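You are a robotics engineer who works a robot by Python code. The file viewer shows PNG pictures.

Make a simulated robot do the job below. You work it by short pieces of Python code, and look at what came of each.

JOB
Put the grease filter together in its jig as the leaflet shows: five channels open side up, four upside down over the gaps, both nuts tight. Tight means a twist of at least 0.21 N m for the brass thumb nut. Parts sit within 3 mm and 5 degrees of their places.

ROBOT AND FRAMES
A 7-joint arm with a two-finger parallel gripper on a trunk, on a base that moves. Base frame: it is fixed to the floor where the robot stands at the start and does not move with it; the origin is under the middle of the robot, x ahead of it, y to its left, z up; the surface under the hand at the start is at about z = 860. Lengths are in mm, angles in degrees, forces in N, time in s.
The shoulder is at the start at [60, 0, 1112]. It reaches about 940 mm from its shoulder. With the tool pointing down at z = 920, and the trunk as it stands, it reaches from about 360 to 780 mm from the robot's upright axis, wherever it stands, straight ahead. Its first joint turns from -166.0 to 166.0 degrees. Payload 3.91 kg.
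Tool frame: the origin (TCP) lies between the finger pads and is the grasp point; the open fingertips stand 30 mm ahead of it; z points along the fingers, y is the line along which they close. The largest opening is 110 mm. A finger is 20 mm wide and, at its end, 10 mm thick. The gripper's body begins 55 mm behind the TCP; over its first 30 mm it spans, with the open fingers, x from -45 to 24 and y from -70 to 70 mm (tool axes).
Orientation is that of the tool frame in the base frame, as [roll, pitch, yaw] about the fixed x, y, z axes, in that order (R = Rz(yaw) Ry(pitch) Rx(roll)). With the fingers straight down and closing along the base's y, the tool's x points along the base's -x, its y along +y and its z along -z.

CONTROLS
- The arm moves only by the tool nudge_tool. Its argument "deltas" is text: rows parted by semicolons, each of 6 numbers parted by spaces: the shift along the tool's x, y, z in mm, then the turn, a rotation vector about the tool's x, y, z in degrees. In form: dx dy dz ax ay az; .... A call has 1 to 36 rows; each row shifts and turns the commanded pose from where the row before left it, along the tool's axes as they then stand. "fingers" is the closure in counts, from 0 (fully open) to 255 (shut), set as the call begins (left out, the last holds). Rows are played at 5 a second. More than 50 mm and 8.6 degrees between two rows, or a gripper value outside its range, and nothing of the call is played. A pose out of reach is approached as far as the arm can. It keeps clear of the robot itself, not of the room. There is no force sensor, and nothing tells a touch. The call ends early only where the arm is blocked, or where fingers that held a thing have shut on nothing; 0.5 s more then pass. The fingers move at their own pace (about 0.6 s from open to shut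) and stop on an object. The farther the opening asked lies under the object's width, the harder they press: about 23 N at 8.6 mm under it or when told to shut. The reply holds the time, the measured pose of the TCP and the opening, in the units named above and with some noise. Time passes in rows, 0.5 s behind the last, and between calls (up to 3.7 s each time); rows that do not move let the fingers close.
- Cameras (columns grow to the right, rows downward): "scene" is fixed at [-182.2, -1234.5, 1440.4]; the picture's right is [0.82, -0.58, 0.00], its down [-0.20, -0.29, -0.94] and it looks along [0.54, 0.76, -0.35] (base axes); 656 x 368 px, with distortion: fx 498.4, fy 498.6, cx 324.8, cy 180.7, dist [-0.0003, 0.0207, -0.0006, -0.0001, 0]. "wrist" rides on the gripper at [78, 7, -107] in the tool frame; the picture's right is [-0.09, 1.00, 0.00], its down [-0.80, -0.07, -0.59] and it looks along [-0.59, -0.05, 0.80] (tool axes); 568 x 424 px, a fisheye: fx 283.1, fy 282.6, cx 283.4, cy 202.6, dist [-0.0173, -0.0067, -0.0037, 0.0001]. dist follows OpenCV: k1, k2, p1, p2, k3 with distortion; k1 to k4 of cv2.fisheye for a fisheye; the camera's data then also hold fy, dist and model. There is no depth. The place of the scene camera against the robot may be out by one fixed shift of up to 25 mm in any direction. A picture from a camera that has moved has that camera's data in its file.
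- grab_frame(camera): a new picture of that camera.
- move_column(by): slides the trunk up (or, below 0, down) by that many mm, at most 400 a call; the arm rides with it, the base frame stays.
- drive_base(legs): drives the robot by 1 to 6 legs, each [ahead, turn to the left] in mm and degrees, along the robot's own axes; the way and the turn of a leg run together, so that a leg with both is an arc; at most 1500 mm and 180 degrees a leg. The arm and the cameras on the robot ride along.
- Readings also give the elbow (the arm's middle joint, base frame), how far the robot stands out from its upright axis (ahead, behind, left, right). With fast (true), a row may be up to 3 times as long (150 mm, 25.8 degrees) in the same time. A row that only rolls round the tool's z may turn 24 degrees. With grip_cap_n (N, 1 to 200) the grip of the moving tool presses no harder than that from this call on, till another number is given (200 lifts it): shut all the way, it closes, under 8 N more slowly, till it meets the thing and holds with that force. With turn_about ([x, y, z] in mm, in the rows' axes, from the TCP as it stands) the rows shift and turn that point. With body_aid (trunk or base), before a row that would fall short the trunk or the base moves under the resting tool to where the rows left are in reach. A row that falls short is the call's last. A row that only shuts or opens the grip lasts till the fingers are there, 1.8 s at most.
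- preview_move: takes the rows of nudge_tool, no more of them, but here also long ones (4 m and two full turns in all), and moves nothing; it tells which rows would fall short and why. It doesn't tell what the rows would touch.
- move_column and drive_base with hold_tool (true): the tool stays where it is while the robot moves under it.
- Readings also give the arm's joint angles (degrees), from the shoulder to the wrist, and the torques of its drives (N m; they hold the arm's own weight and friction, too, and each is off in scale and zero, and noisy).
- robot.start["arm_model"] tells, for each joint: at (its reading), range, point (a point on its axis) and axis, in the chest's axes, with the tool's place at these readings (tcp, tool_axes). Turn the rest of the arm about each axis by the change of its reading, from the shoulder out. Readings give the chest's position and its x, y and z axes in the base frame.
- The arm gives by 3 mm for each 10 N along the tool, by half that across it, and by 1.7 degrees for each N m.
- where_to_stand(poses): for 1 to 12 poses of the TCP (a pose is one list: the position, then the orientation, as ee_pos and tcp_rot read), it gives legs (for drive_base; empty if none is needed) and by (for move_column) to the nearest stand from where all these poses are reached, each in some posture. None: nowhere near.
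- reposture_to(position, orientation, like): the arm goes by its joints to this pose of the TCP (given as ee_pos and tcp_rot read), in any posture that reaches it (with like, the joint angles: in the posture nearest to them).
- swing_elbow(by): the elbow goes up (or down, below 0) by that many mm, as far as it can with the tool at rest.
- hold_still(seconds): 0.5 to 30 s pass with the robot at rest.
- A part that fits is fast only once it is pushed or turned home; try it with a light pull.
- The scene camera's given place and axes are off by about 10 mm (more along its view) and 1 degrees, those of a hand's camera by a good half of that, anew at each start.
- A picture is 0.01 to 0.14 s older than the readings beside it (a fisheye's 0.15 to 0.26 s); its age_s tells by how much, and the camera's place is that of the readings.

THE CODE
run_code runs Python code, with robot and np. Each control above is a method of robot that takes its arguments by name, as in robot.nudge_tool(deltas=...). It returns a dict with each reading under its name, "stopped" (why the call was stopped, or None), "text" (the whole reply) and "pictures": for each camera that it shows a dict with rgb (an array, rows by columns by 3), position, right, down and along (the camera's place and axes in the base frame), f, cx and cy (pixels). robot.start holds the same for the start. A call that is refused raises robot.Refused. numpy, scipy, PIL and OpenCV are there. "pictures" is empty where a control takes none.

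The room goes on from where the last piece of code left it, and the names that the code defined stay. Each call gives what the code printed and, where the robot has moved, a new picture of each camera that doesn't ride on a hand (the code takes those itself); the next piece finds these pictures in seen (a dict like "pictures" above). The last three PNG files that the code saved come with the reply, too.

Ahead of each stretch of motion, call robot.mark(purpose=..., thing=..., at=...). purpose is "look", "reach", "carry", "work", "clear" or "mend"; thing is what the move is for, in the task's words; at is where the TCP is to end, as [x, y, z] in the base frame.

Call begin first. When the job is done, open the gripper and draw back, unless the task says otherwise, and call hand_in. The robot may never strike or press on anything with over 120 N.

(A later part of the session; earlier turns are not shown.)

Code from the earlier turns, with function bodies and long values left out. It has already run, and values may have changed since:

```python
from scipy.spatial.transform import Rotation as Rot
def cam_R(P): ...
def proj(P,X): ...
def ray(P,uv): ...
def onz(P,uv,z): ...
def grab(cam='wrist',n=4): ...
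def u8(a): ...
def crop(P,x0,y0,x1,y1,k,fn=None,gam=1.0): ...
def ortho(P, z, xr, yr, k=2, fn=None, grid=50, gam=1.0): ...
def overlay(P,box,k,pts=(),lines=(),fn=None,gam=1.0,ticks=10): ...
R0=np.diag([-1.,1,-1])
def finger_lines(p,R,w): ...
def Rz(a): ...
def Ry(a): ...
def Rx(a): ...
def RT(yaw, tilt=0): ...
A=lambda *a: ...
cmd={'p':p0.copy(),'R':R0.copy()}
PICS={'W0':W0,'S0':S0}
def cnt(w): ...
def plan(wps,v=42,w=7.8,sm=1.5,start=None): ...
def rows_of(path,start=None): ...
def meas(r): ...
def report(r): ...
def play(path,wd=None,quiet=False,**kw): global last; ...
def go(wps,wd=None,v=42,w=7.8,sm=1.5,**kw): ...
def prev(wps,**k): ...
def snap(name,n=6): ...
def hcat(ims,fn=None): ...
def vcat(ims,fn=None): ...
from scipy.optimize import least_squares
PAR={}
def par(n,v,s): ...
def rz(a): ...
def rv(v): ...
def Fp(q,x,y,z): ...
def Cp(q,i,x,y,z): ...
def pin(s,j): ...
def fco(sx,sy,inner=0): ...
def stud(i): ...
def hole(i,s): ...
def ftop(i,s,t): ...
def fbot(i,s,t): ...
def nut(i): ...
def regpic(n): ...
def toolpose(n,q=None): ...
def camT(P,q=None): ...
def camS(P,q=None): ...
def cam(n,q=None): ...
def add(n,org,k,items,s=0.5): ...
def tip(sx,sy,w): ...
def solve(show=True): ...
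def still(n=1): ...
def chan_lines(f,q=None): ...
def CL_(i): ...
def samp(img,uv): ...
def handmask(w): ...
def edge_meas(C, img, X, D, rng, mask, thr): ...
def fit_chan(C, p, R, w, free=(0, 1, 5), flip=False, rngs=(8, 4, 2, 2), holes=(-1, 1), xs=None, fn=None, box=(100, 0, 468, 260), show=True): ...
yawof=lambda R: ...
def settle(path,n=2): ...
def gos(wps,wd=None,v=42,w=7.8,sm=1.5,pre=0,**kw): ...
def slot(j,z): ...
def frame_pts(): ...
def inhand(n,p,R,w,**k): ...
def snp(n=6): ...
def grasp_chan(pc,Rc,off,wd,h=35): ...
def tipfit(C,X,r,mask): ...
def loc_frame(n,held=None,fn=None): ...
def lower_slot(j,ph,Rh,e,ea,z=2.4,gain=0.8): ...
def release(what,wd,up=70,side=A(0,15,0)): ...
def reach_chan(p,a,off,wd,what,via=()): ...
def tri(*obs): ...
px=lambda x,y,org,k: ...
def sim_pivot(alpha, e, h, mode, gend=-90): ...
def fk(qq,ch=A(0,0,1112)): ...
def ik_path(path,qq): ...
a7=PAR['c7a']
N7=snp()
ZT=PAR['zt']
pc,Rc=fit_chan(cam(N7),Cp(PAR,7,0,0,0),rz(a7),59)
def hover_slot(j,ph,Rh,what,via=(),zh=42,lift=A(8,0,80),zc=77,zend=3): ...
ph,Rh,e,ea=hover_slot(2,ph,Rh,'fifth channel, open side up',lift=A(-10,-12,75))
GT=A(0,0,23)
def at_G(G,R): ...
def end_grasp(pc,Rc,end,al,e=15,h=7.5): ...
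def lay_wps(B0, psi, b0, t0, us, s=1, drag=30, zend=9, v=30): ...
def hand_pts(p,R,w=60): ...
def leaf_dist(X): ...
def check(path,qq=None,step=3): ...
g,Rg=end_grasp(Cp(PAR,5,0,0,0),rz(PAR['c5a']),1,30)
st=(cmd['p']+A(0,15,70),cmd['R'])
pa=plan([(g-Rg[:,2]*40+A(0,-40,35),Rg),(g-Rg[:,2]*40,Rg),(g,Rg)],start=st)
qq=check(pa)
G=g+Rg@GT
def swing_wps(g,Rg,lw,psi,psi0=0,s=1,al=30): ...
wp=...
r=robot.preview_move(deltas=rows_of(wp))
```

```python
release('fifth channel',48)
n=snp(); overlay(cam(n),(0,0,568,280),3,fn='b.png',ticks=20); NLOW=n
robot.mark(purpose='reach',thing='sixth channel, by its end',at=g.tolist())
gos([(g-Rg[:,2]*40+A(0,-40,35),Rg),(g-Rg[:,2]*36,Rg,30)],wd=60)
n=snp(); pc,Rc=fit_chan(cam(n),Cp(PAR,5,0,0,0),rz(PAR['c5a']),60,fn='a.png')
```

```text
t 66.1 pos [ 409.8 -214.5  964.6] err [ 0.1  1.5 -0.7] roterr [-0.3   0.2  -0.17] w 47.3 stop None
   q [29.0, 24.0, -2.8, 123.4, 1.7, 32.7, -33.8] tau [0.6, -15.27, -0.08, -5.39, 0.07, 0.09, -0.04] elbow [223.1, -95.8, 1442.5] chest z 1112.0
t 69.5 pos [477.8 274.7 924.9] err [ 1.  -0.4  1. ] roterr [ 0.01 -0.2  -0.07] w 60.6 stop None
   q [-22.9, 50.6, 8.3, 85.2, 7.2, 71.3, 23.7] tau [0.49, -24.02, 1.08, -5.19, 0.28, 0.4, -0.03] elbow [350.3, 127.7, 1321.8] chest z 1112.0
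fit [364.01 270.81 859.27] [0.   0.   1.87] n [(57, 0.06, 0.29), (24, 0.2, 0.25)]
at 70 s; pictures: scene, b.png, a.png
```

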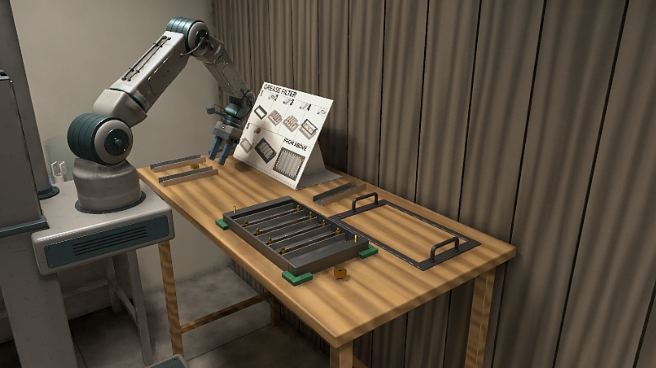

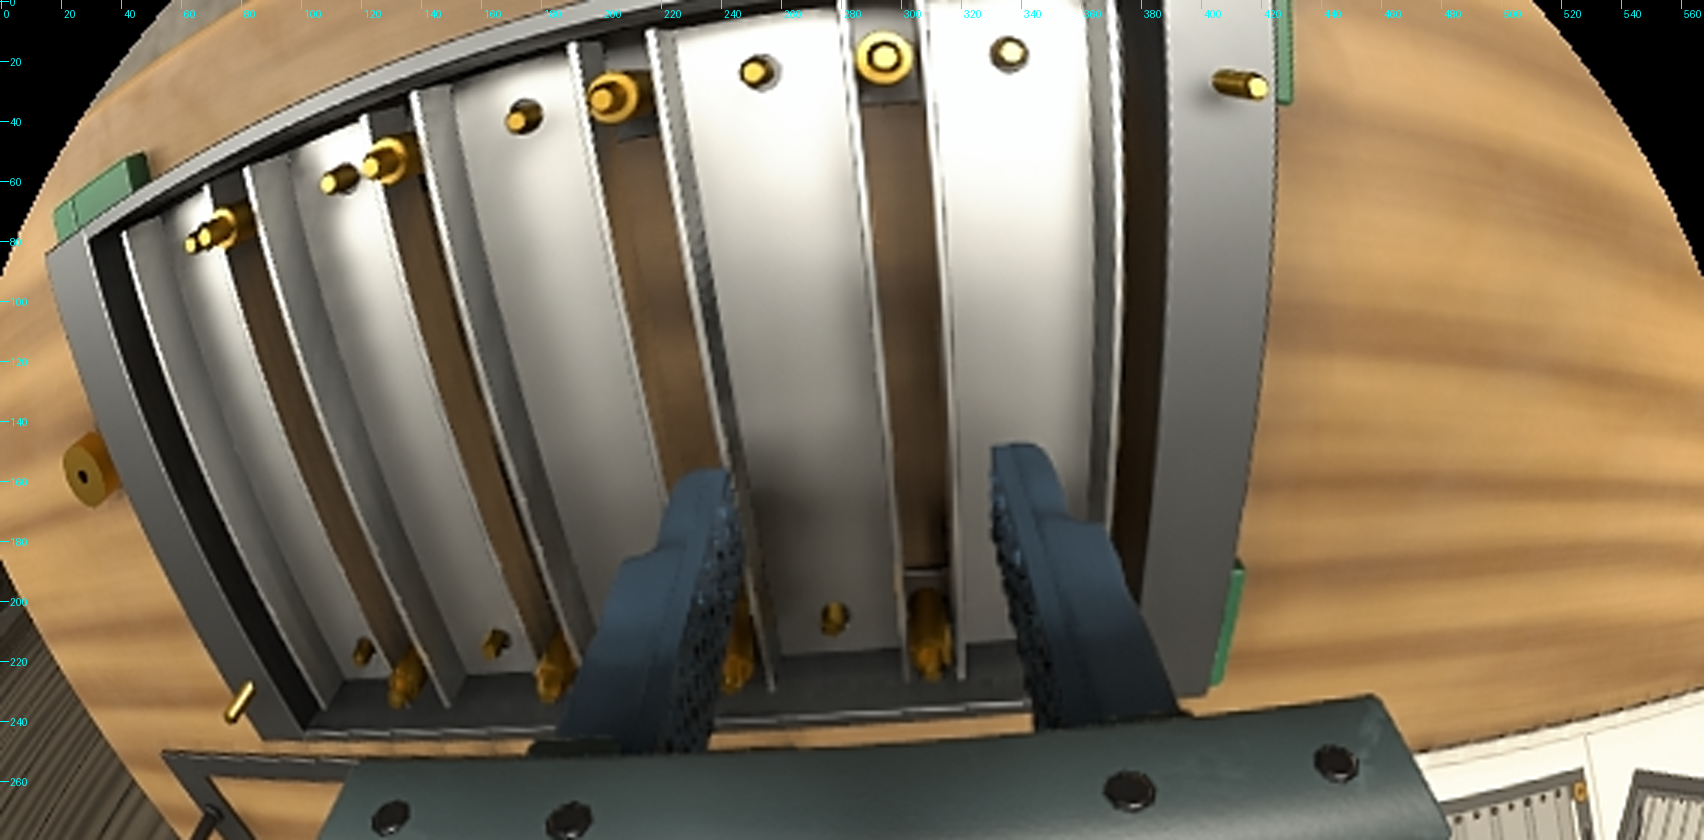

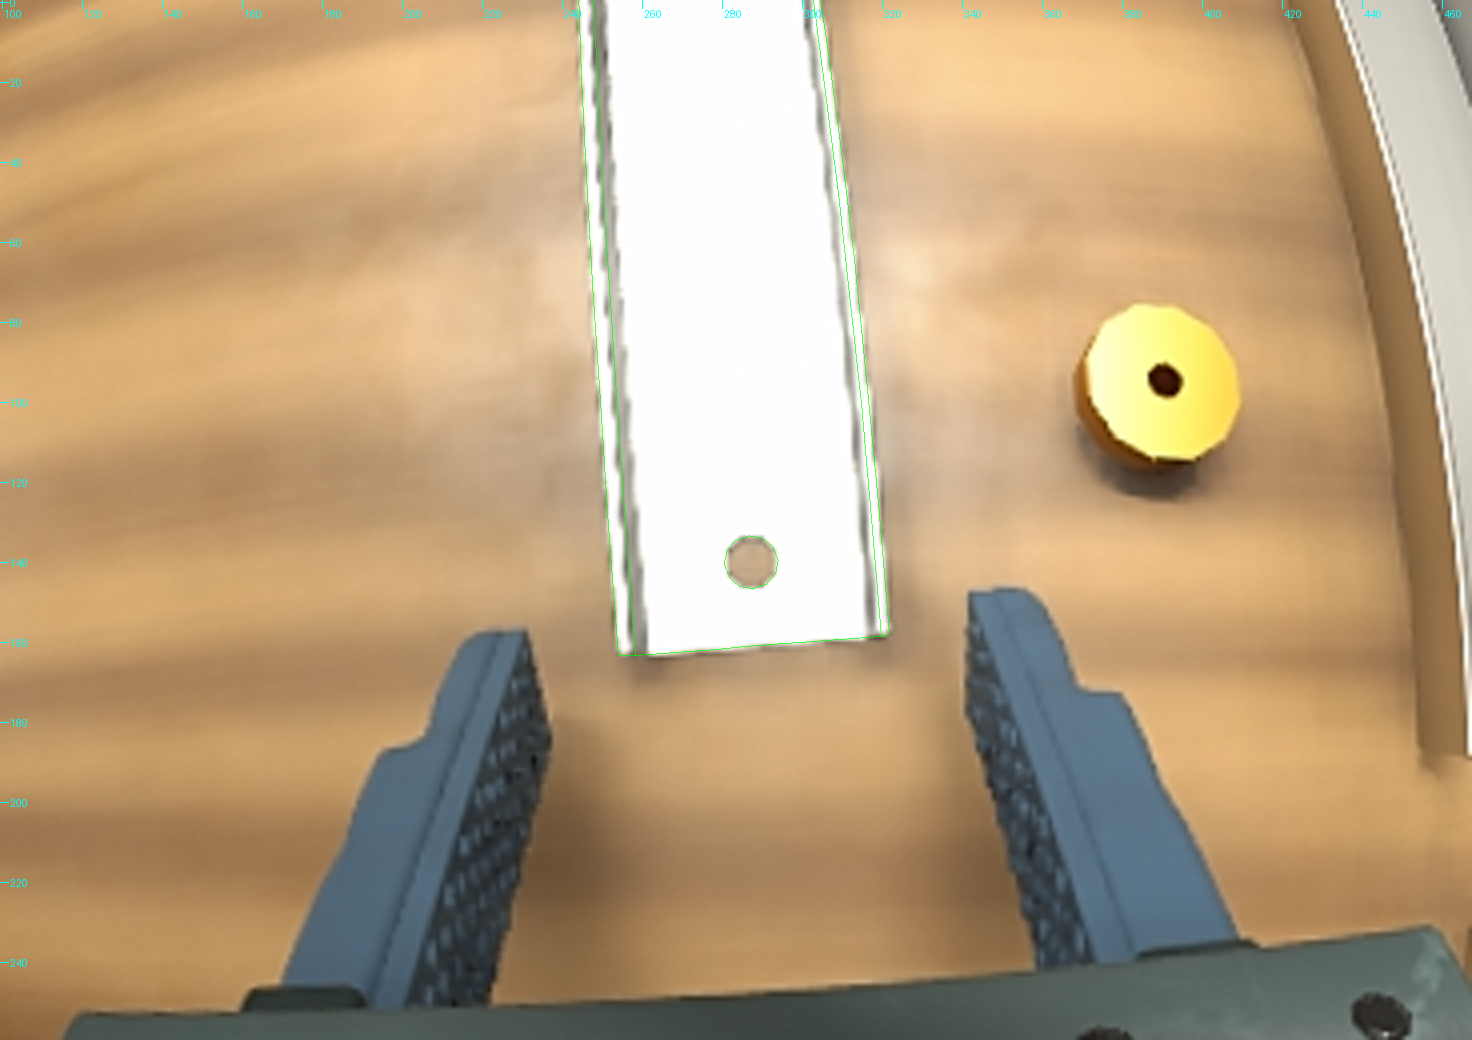

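```python
def grasp_end(pc,Rc,end,al=30,e=15,h=7.0):
    g,Rg=end_grasp(pc,Rc,end,al,e,h)
    gos([(g-Rg[:,2]*14,Rg,22),(g,Rg,12)])
    n=snp(); p,R=fit_chan(cam(n),pc,Rc,last['width'],fn='a.png'); C=cam(n)
    hv=samp(C['rgb'][...,2],proj(C,[p+R@A(end*80,0,1),p+R@A(end*70,0,1)])); print('hole/web',hv)
    if np.linalg.norm(p-pc)>3 or hv[1]-hv[0]<12: raise RuntimeError('channel not where expected')
    play(still(2),wd=0); n=snp(); p,R=fit_chan(cam(n),p,R,last['width'],fn='a.png'); tp,tR=toolpose(n)
    print(n,'tip in channel',R.T@(tp+tR@A(0,0,30)-p)); return tR.T@(p-tp),tR.T@R,g,Rg
ph,Rh,g,Rg=grasp_end(pc,Rc,1)
lw=lay_wps((520,100),-45,70,80,np.linspace(0,1,11)); sw=swing_wps(g,Rg,lw,-45,psi0=yawof(Rc))
robot.mark(purpose='work',thing='sixth channel, turning it upside down',at=lw[-1][0].tolist())
gos(sw[:1]); n=snp(); ph2,Rh2=inhand(n,ph,Rh,last['width'],free=(0,1,2,4,5),fn='b.png'); print(ph,Rot.from_matrix(Rh).as_euler('xyz',degrees=True),Rh2.T@(A(0,0,30)-ph2))
```

```text
t 70.8 pos [456.1 272.9 891.4] err [-2.5 -1.  -0.9] roterr [ 0.01 -0.3   0.13] w 60.5 stop None
   q [-23.4, 52.0, 8.5, 89.5, 7.5, 65.6, 23.4] tau [0.22, -22.45, 1.11, -4.46, 0.14, 0.59, -0.06] elbow [352.3, 134.6, 1319.8] chest z 1112.0
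fit [363.39 270.17 859.27] [0.  0.  1.8] n [(56, -0.16, 0.29), (24, 0.02, 0.17)]
hole/web [116.13 254.75]
t 71.6 pos [456.  272.9 891.4] err [-2.6 -1.  -0.9] roterr [ 0.01 -0.2   0.23] w 43.1 stop None
   q [-23.3, 52.0, 8.5, 89.5, 7.5, 65.6, 23.4] tau [-0.17, -23.09, 1.16, -5.25, 0.22, 0.36, 0.0] elbow [352.3, 134.6, 1319.8] chest z 1112.0
fit [363.37 270.11 859.27] [0.   0.   2.02] n [(44, -0.03, 0.28), (24, 0.03, 0.19)]
W33 tip in channel [79.04  0.18  6.26]
t 72.7 pos [458.8 274.7 919.2] err [0.2 0.8 0. ] roterr [-0.09  0.2   0.18] w 43.6 stop None
   q [-23.2, 49.3, 8.7, 89.3, 7.7, 68.7, 23.9] tau [-0.29, -22.68, 0.9, -5.43, 0.26, 0.62, 0.01] elbow [345.1, 128.3, 1332.7] chest z 1112.0
fit [65.35 -0.14 74.88] [-179.96   29.59 -179.93] n [(44, 0.01, 0.28), (24, 0.08, 0.17)]
[65.47 -0.14 74.72] [-179.98   29.81 -179.97] [78.99  0.22  6.76]
at 73 s; pictures: scene, a.png, b.png
```

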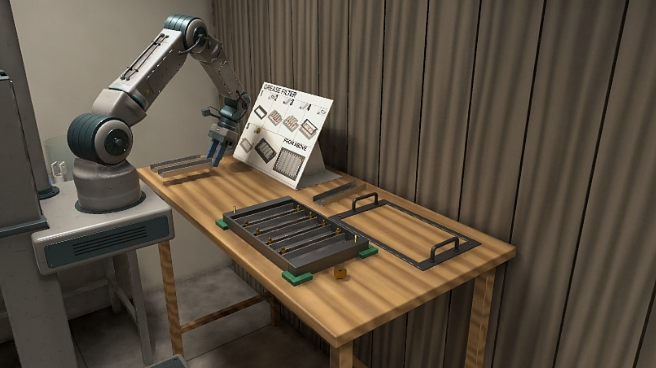

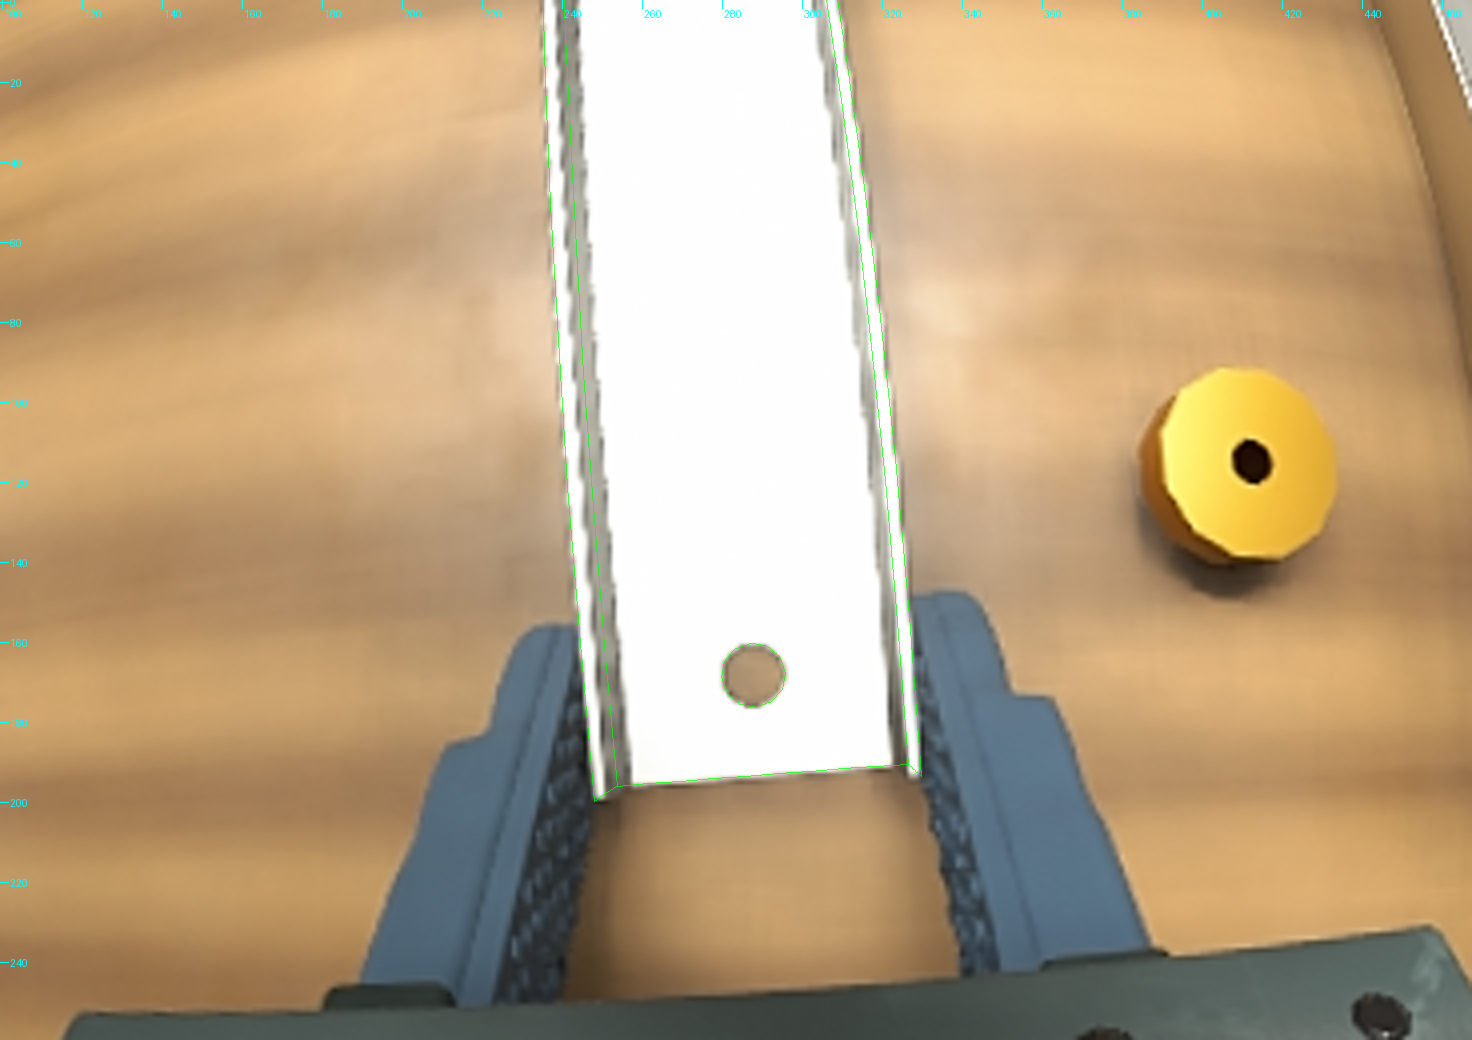

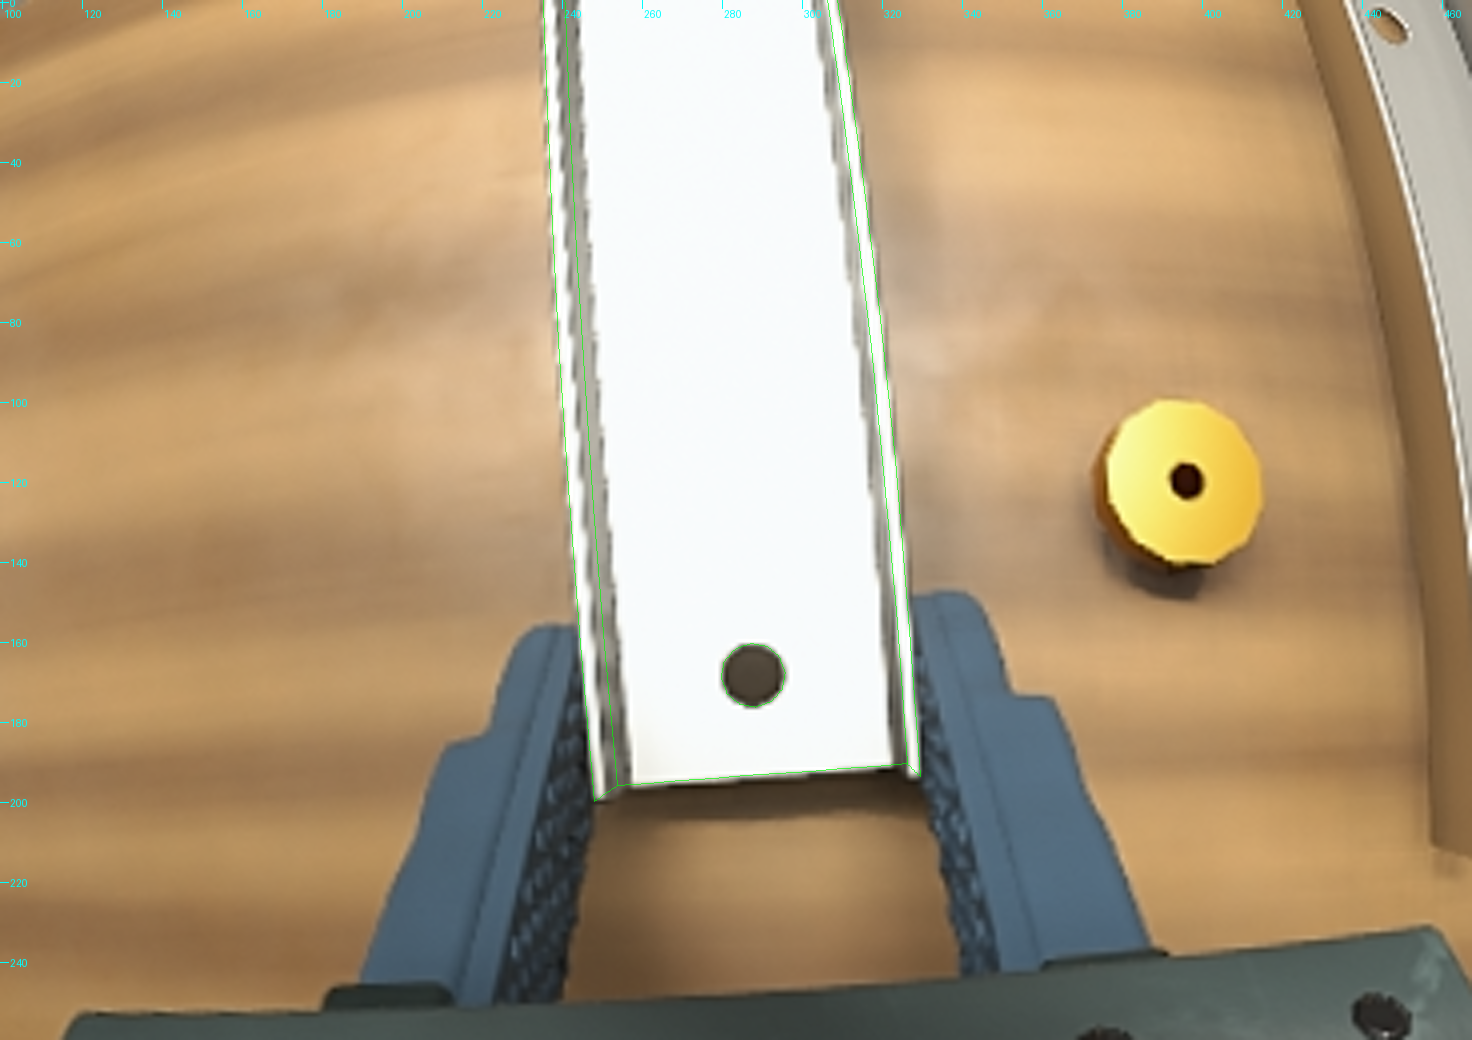

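```python
CORN=np.array([(x,y,z) for x in (-94.7,94.7) for y in (-21.7,21.7) for z in (0,18.6)])
def held_clear(path,ph,Rh):
    X=[p+(ph+CORN@Rh.T)@R.T for p,R in path]
    print('lowest',np.round([x[:,2].min()-ZT for x in X]),'leaflet',round(min(leaf_dist(x).min() for x in X))); return min(x[:,2].min()-ZT for x in X)
assert held_clear(plan(sw[1:]),ph2,Rh2)>8
gos(sw[1:]+[(w[0],w[1],10) for w in lw[:3]],w=7)
def pivoted(ph,Rh,deg):
    Q=Ry(-deg); return GT+Q@(ph-GT),Q@Rh
n=snp(); ph3,Rh3=inhand(n,*pivoted(ph2,Rh2,30),last['width'],free=(0,1,2,4,5),fn='a.png'); print(Rh3.T@(A(0,0,30)-ph3))
S=grab('scene',6); tp,tR=toolpose(n); overlay(camS(S),(110,40,330,230),6,lines=chan_lines(lambda x,y,z:tp+tR@(ph3+Rh3@A(x,y,z))),fn='b.png',gam=.8)
```

```text
lowest [28. 27. 28. 30. 33. 39. 42. 36. 28. 24. 22. 23. 27. 28. 23. 21. 20.] leaflet 47
t 78.4 pos [ 430.8  189.4 1022.6] err [0.2 0.  0.1] roterr [-0.55 -0.3  -0.06] w 43.6 stop None
   q [-74.0, 33.6, -24.4, 125.9, -64.9, 58.6, 150.6] tau [-0.25, -15.16, -1.84, -3.93, -0.29, 0.08, 0.06] elbow [140.6, 223.6, 1410.5] chest z 1112.0
fit [ 27.98  -3.28 110.42] [179.85  54.95 179.8 ] n [(48, 0.05, 0.47), (20, -0.31, 0.98)]
[81.91  3.12 23.28]
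at 78 s; pictures: scene, a.png, b.png
```

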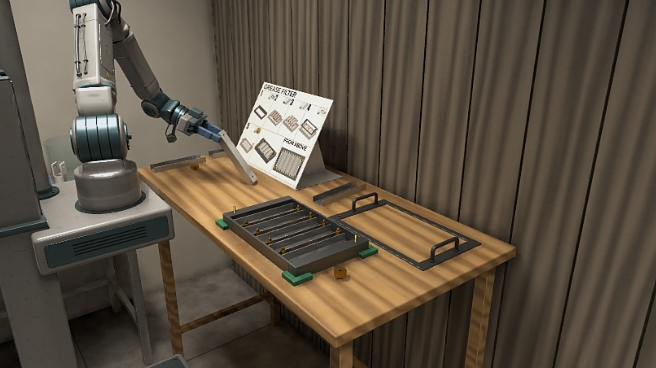

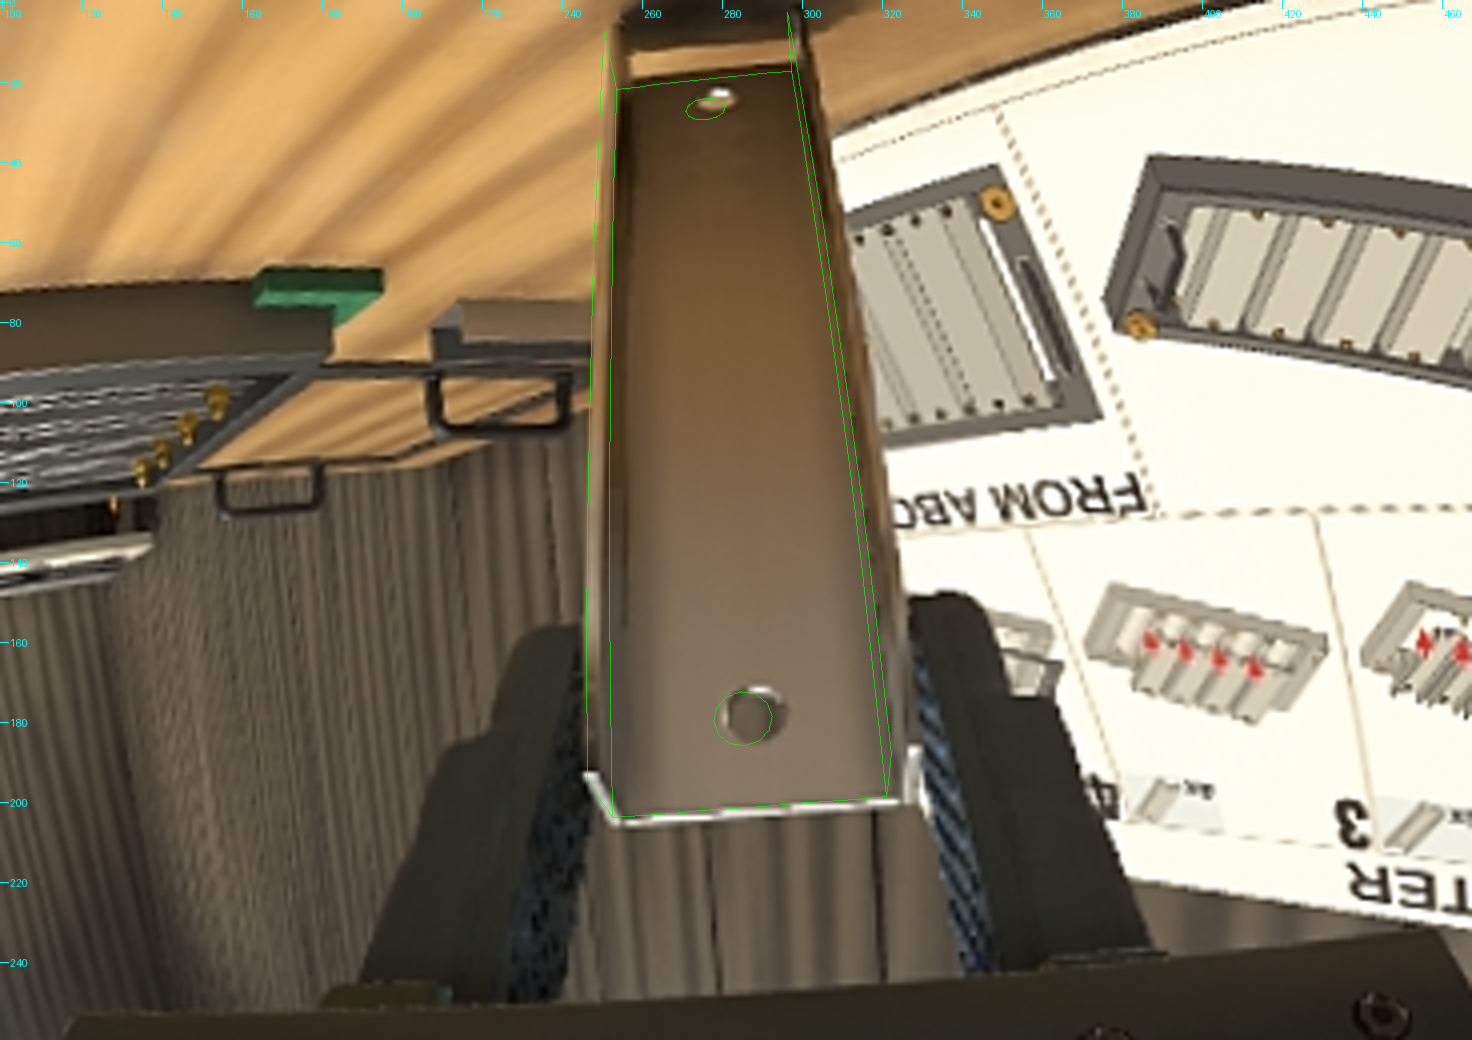

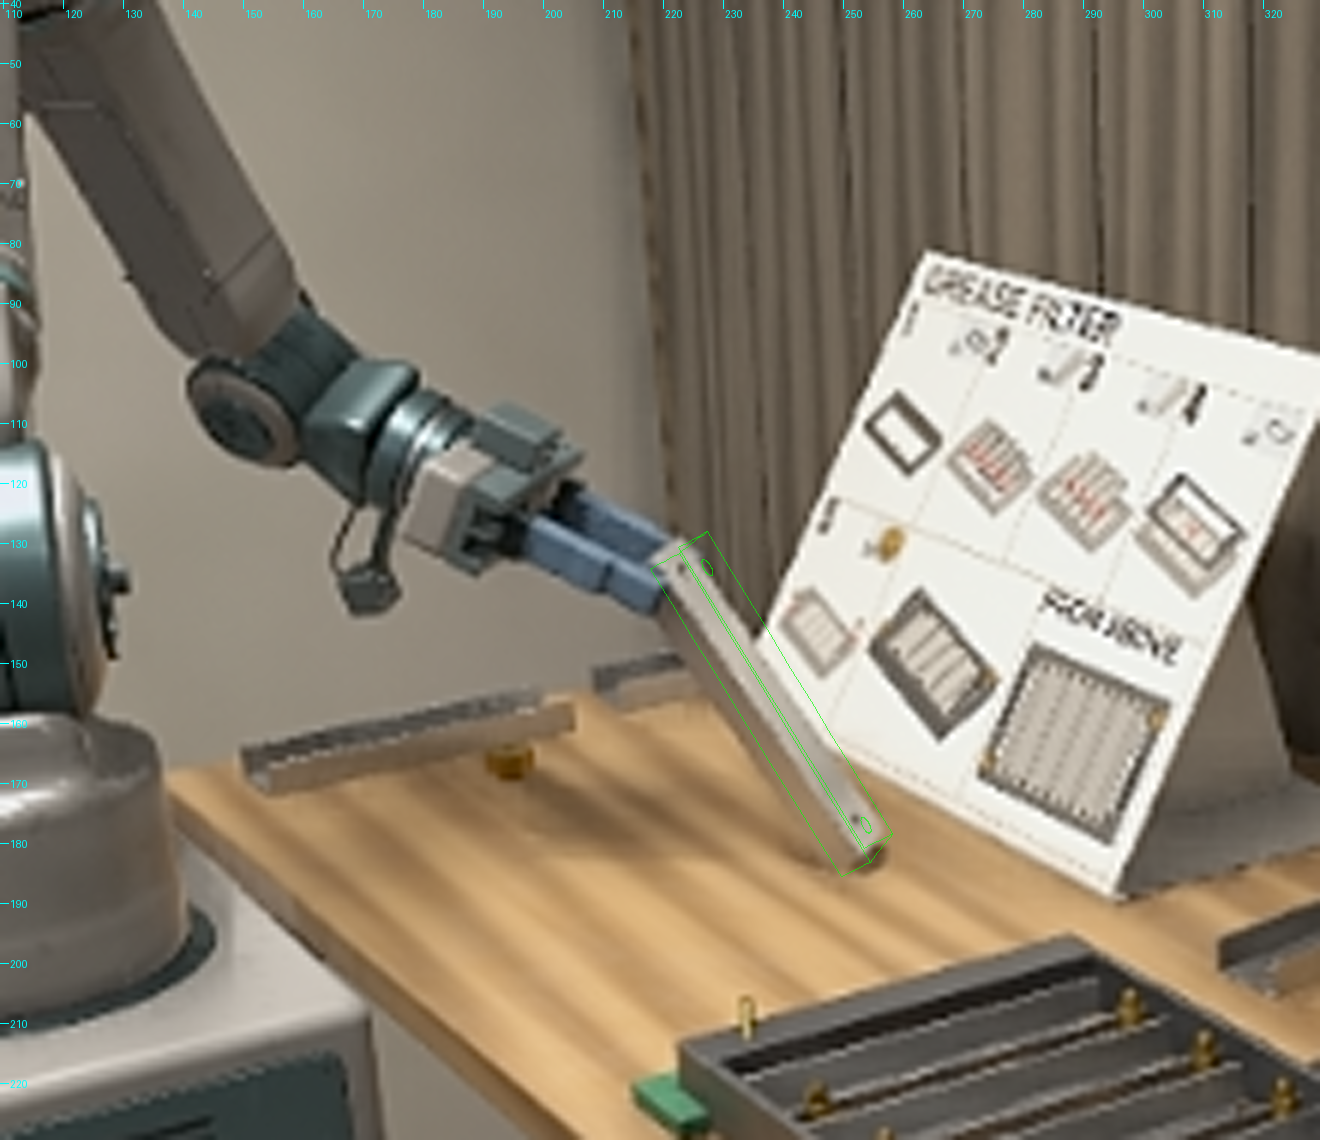

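```python
def fit_pts(C,p,R,items,org,k,free=(0,1,2,4,5)):
    X=np.array([i[0] for i in items],float); uv=np.array([px(*i[1],org,k) for i in items])
    def pose(v):
        d=np.zeros(6); d[list(free)]=v; return p+R@d[:3],R@rv(d[3:])
    so=least_squares(lambda v:(proj(C,pose(v)[0]+X@pose(v)[1].T)-uv).ravel(),np.zeros(len(free))); a,B=pose(so.x)
    print('rms',np.sqrt((so.fun**2).mean()),a,Rot.from_matrix(B).as_euler('xyz',degrees=True)); return a,B
ph3,Rh3=fit_pts(cam('T'),*pivoted(ph2,Rh2,30),[((80,0,1),(760,713)),((-80,0,1),(717,100)),((94.7,-20.8,18.6),(590,774)),((94.7,20.8,18.6),(916,747)),((94.7,-20.8,.9),(616,821)),((94.7,20.8,.9),(908,801))],(100,0),4)
print('tip in channel',Rh3.T@(A(0,0,30)-ph3)); held_clear([(tp,tR)],ph3,Rh3)
```

```text
rms 0.38219848531041173 [33.34 -0.18 99.16] [179.99  57.96 179.99]
tip in channel [76.31  0.18  8.43]
lowest [0.] leaflet 52
at 78 s; pictures: none, as the robot has not moved
```

```python
gos([(w[0],w[1],14) for w in lw[3:9]],w=6)
n=snp(); ph4,Rh4=pivoted(ph3,Rh3,90)
overlay(camT(PICS[n]),(200,120,380,260),8,lines=chan_lines(lambda x,y,z:ph4+Rh4@A(x,y,z)),fn='a.png',gam=.7)
S=grab('scene',6); tp,tR=toolpose(n); overlay(camS(S),(110,60,330,230),6,fn='b.png',gam=.8)
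```

```text
t 81.1 pos [374.4 246.8 932.5] err [ 1.3 -0.1 -0.7] roterr [-0.49 -0.22  0.04] w 43.6 stop None
   q [-50.5, 28.1, -4.4, 126.5, -30.7, 29.5, 118.9] tau [-0.13, -15.09, -1.06, -3.26, 0.04, 0.04, 0.14] elbow [195.4, 162.8, 1435.0] chest z 1112.0
at 81 s; pictures: scene, a.png, b.png
```

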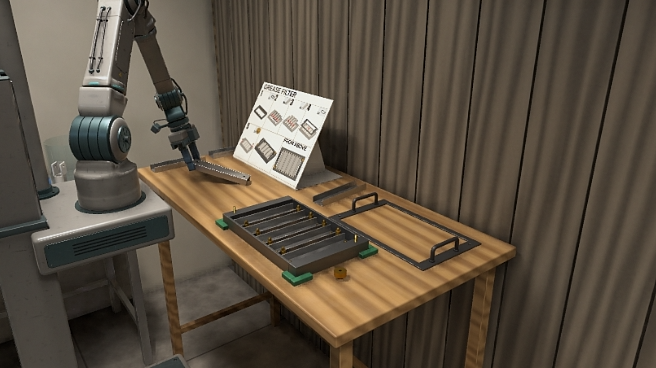

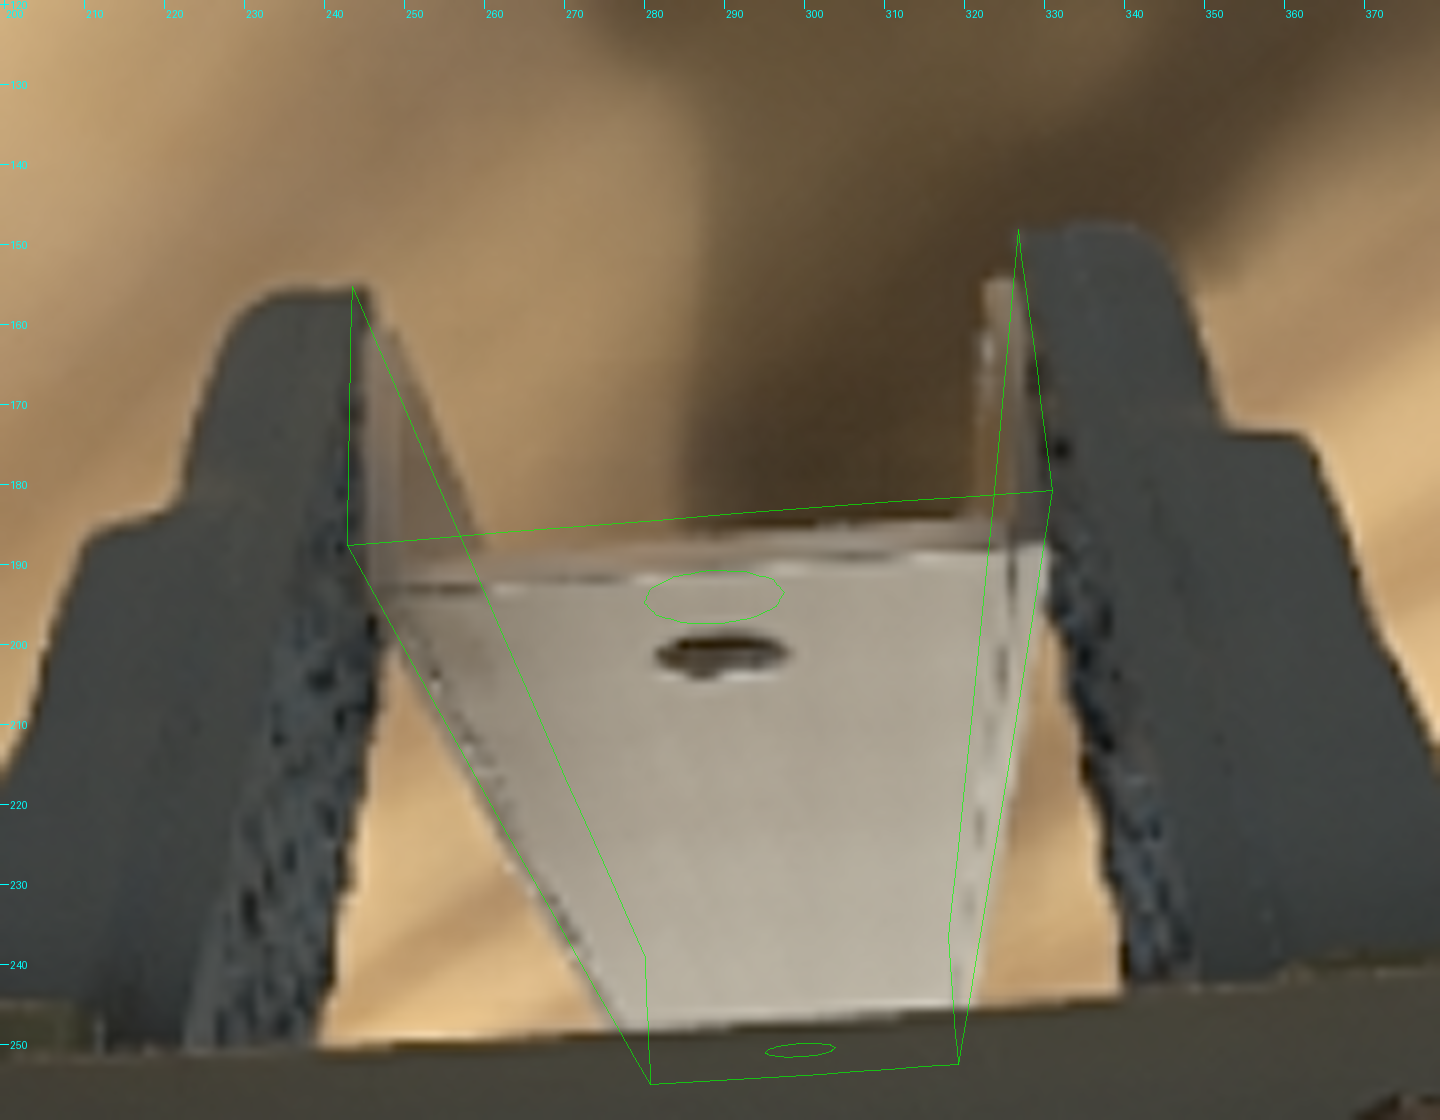

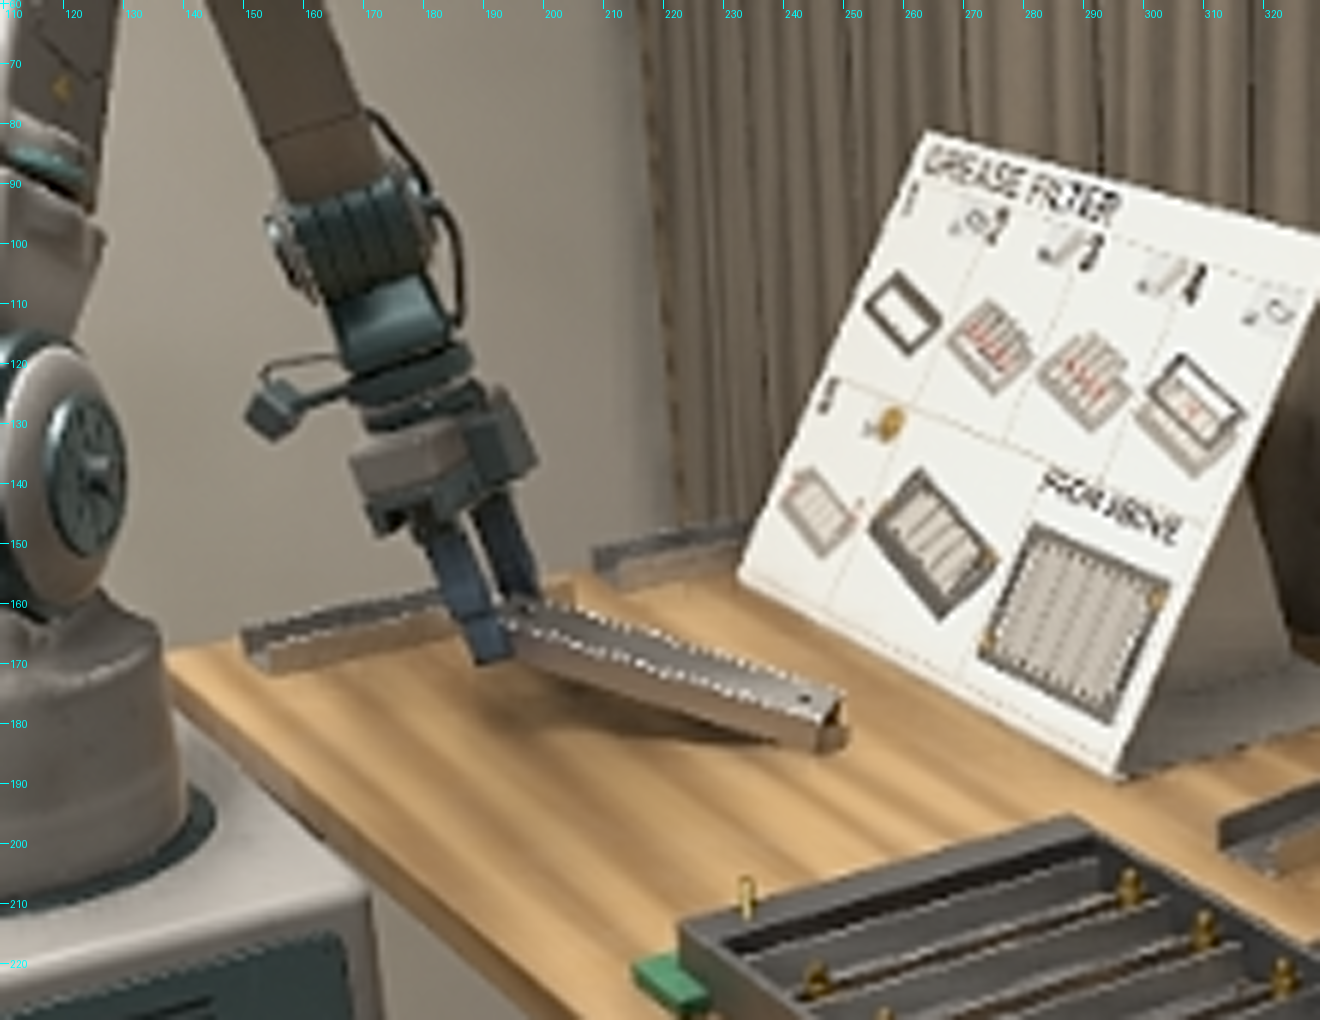

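```python
ph4,Rh4=fit_pts(cam('T'),ph4,Rh4,[((80,0,0),(722,661)),((94.7,20.8,18.6),(1000,277)),((94.7,-20.8,18.6),(378,330)),((94.7,21.7,0),(1050,543)),((94.7,-21.7,0),(364,598))],(200,120),8,free=(0,1,2))
print('tip in channel',Rh4.T@(A(0,0,30)-ph4)); held_clear([(tp,tR)],ph4,Rh4)
gos([(w[0],w[1],10) for w in lw[9:]],w=6)
n=snp(); tp,tR=toolpose(n)
RU=lambda a: rz(a)@Rx(180)
pu=A(*(tp+rz(-45)@A(90,0,0))[:2],ZT+PAR['CH'])
pu,Ru=fit_chan(cam(n),pu,RU(-45),last['width'],fn='a.png'); print(Ru.T@(tp+tR@A(0,0,30)-pu))
S=grab('scene',6); overlay(camS(S),(150,130,290,210),10,lines=chan_lines(lambda x,y,z:pu+Ru@A(x,y,z)),fn='b.png',gam=.8)
```

```text
rms 0.6021517578569753 [-80.36  -0.19  56.94] [ 0.01 32.04  0.01]
tip in channel [82.41  0.18 19.79]
lowest [-2.] leaflet 68
t 82.8 pos [372.1 248.4 892.9] err [ 0.6 -0.1  1.6] roterr [-0.35 -0.35 -0.2 ] w 43.6 stop None
   q [-29.7, 33.3, 10.7, 126.1, -17.2, 22.0, 99.8] tau [-0.16, -16.01, 0.93, -3.53, 0.02, -0.1, 0.07] elbow [264.3, 123.1, 1411.0] chest z 1112.0
fit [433.93 179.63 877.92] [180.     0.   -48.09] n [(8, 0.23, 0.44), (24, 0.39, 0.4)]
[-92.56   0.3   15.96]
at 83 s; pictures: scene, a.png, b.png
```

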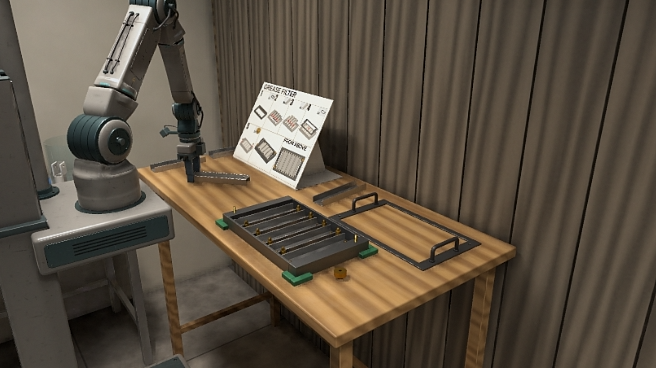

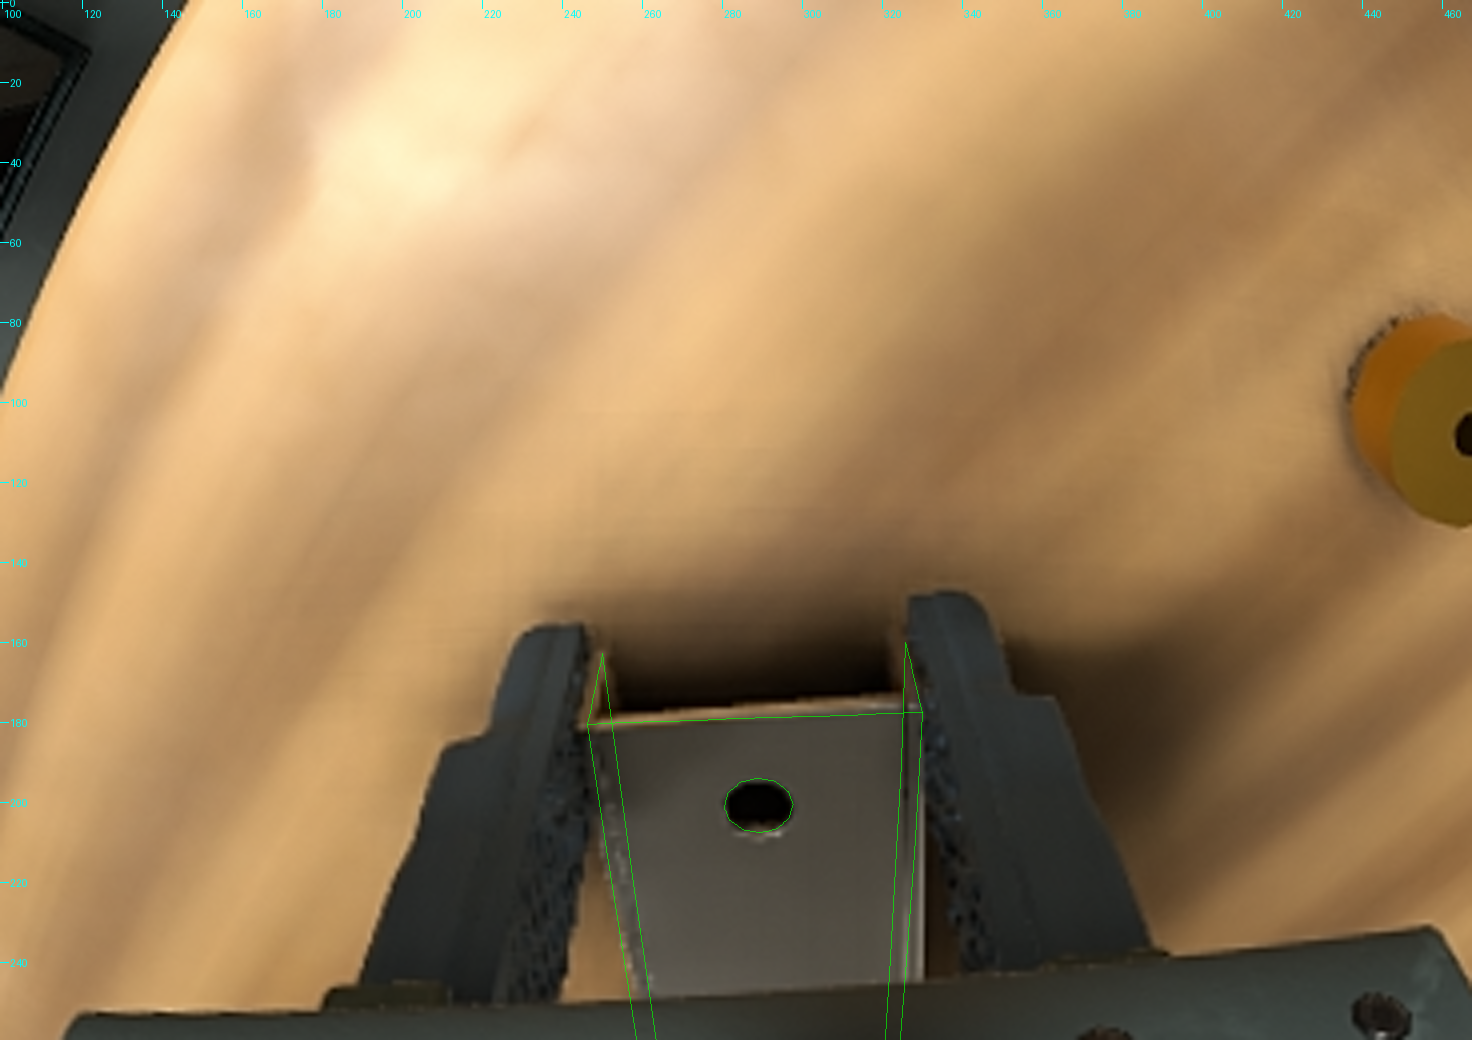

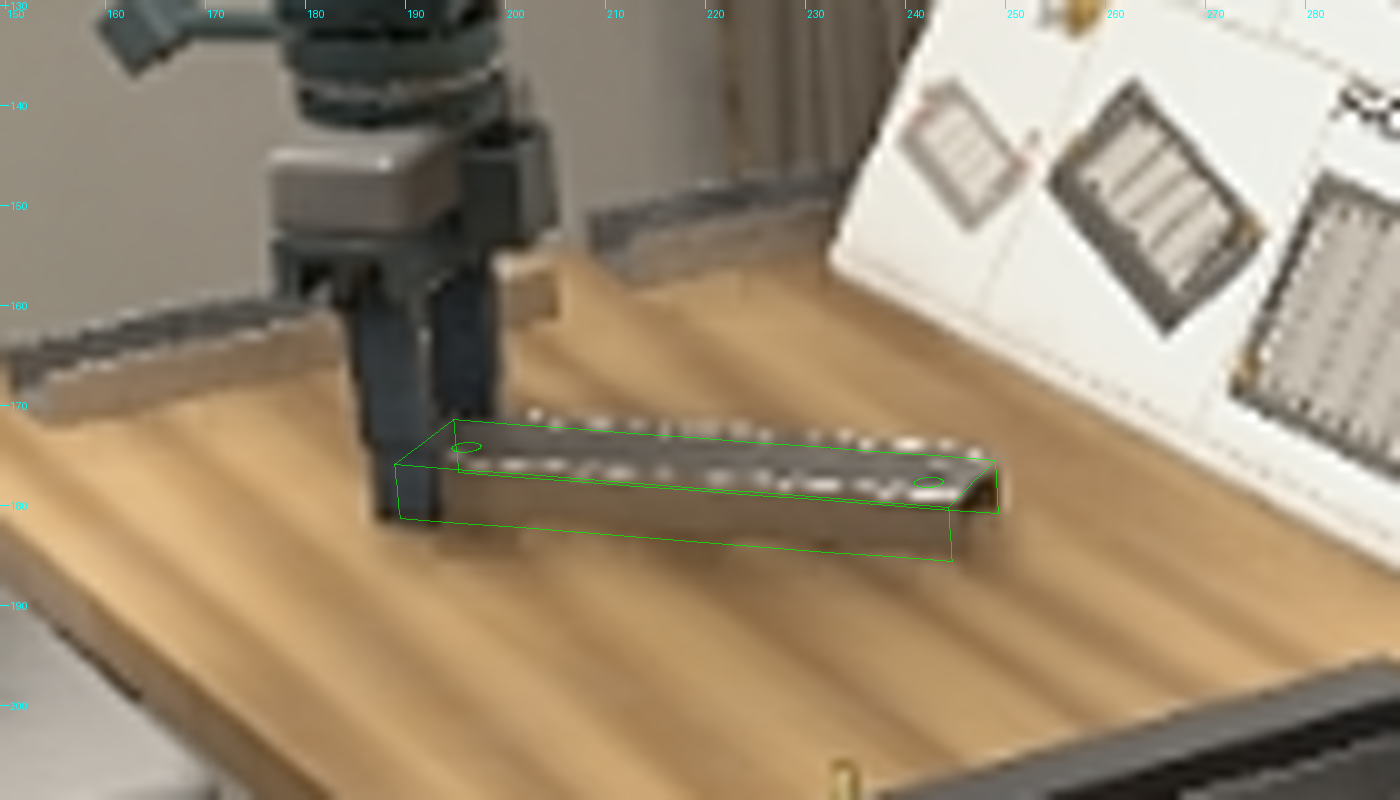

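```python
def regrip(psi,what,s=1):
    g=cmd['p']+rz(psi)@A(90,0,0); g[2]=ZT+35; a=psi if s==1 else psi+180
    robot.mark(purpose='reach',thing=what,at=g.tolist())
    gos([(g,RT(a),30)],wd=58,pre=2)
    n=snp(); p,R=fit_chan(cam(n),A(g[0],g[1],ZT+PAR['CH']),RU(a),58,fn='a.png'); tp,tR=toolpose(n); e=tR.T@(p-tp); print('before',e)
    C=cam(n); hv=samp(C['rgb'][...,2],proj(C,[p+R@A(-80,0,0),p+R@A(-70,0,0)])); print('hole/web',hv)
    if abs(e[0])>4 or abs(e[1])>3 or hv[1]-hv[0]<25: raise RuntimeError('channel not where expected')
    play(still(2),wd=0); n=snp(); p,R=fit_chan(cam(n),p,R,last['width'],fn='a.png'); tp,tR=toolpose(n)
    print(n,'in hand',tR.T@(p-tp),yawof(R)-yawof(tR@R0)); return tR.T@(p-tp),tR.T@R
ph,Rh=regrip(-45,'sixth channel, by its middle')
ph,Rh,e,ea=hover_slot(7,ph,Rh,'sixth channel, upside down',zh=60,zc=95,zend=31,lift=A(0,-8,80))
```

```text
t 85.0 pos [436.8 186.2 892.7] err [ 1.7  1.3 -1.6] roterr [-0.14  0.14 -0.2 ] w 57.2 stop None
   q [-15.9, 35.1, 12.2, 122.1, -17.2, 24.6, 86.9] tau [-0.24, -18.12, 0.6, -3.87, -0.08, -0.08, 0.06] elbow [298.7, 77.1, 1402.7] chest z 1112.0
fit [434.23 185.18 877.92] [180.     0.   -44.94] n [(62, 0.02, 0.53), (24, -0.18, 0.12)]
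before [ 1.41 -1.38 15.17]
hole/web [ 71.69 254.53]
t 86.0 pos [436.9 186.5 892.7] err [ 1.8  1.6 -1.6] roterr [-0.21  0.21 -0.2 ] w 43.4 stop None
   q [-16.0, 35.1, 12.2, 122.0, -17.2, 24.7, 87.0] tau [-0.59, -17.58, 0.66, -3.79, -0.09, -0.09, 0.1] elbow [298.7, 77.1, 1402.7] chest z 1112.0
fit [435.43 186.04 877.92] [180.    -0.   -44.91] n [(44, 0.07, 0.43), (24, -0.08, 0.17)]
W39 in hand [ 1.09 -0.05 15.18] 0.18066050255546884
t 90.3 pos [ 409.6 -377.5  933.4] err [-2.1 -0.6 -1.1] roterr [ 0.1  -0.1  -0.13] w 43.4 stop None
   q [63.1, 40.1, 21.4, 102.9, -20.8, 40.8, -30.9] tau [-0.11, -21.15, 2.02, -5.54, 0.01, -0.04, 0.08] elbow [193.9, -236.2, 1380.0] chest z 1111.9
fit [ 0.43 -1.1  31.91] [  0.18  -0.03 179.94] n [(48, 0.04, 0.36), (18, -0.33, 0.83)]
W40 pins 7 delta [-0.49 -1.01  0.59  0.08  0.01 -0.09] rms px 0.48
   tool - cmd [-1.76 -1.   -0.03] [ 0.12 -0.09 -0.16]  tool - reading [ 0.3  -0.4   1.03]
channel - place [-1.05 -1.97 43.24] yaw -0.27788317229639914
at 90 s; pictures: scene, b.png, a.png
```

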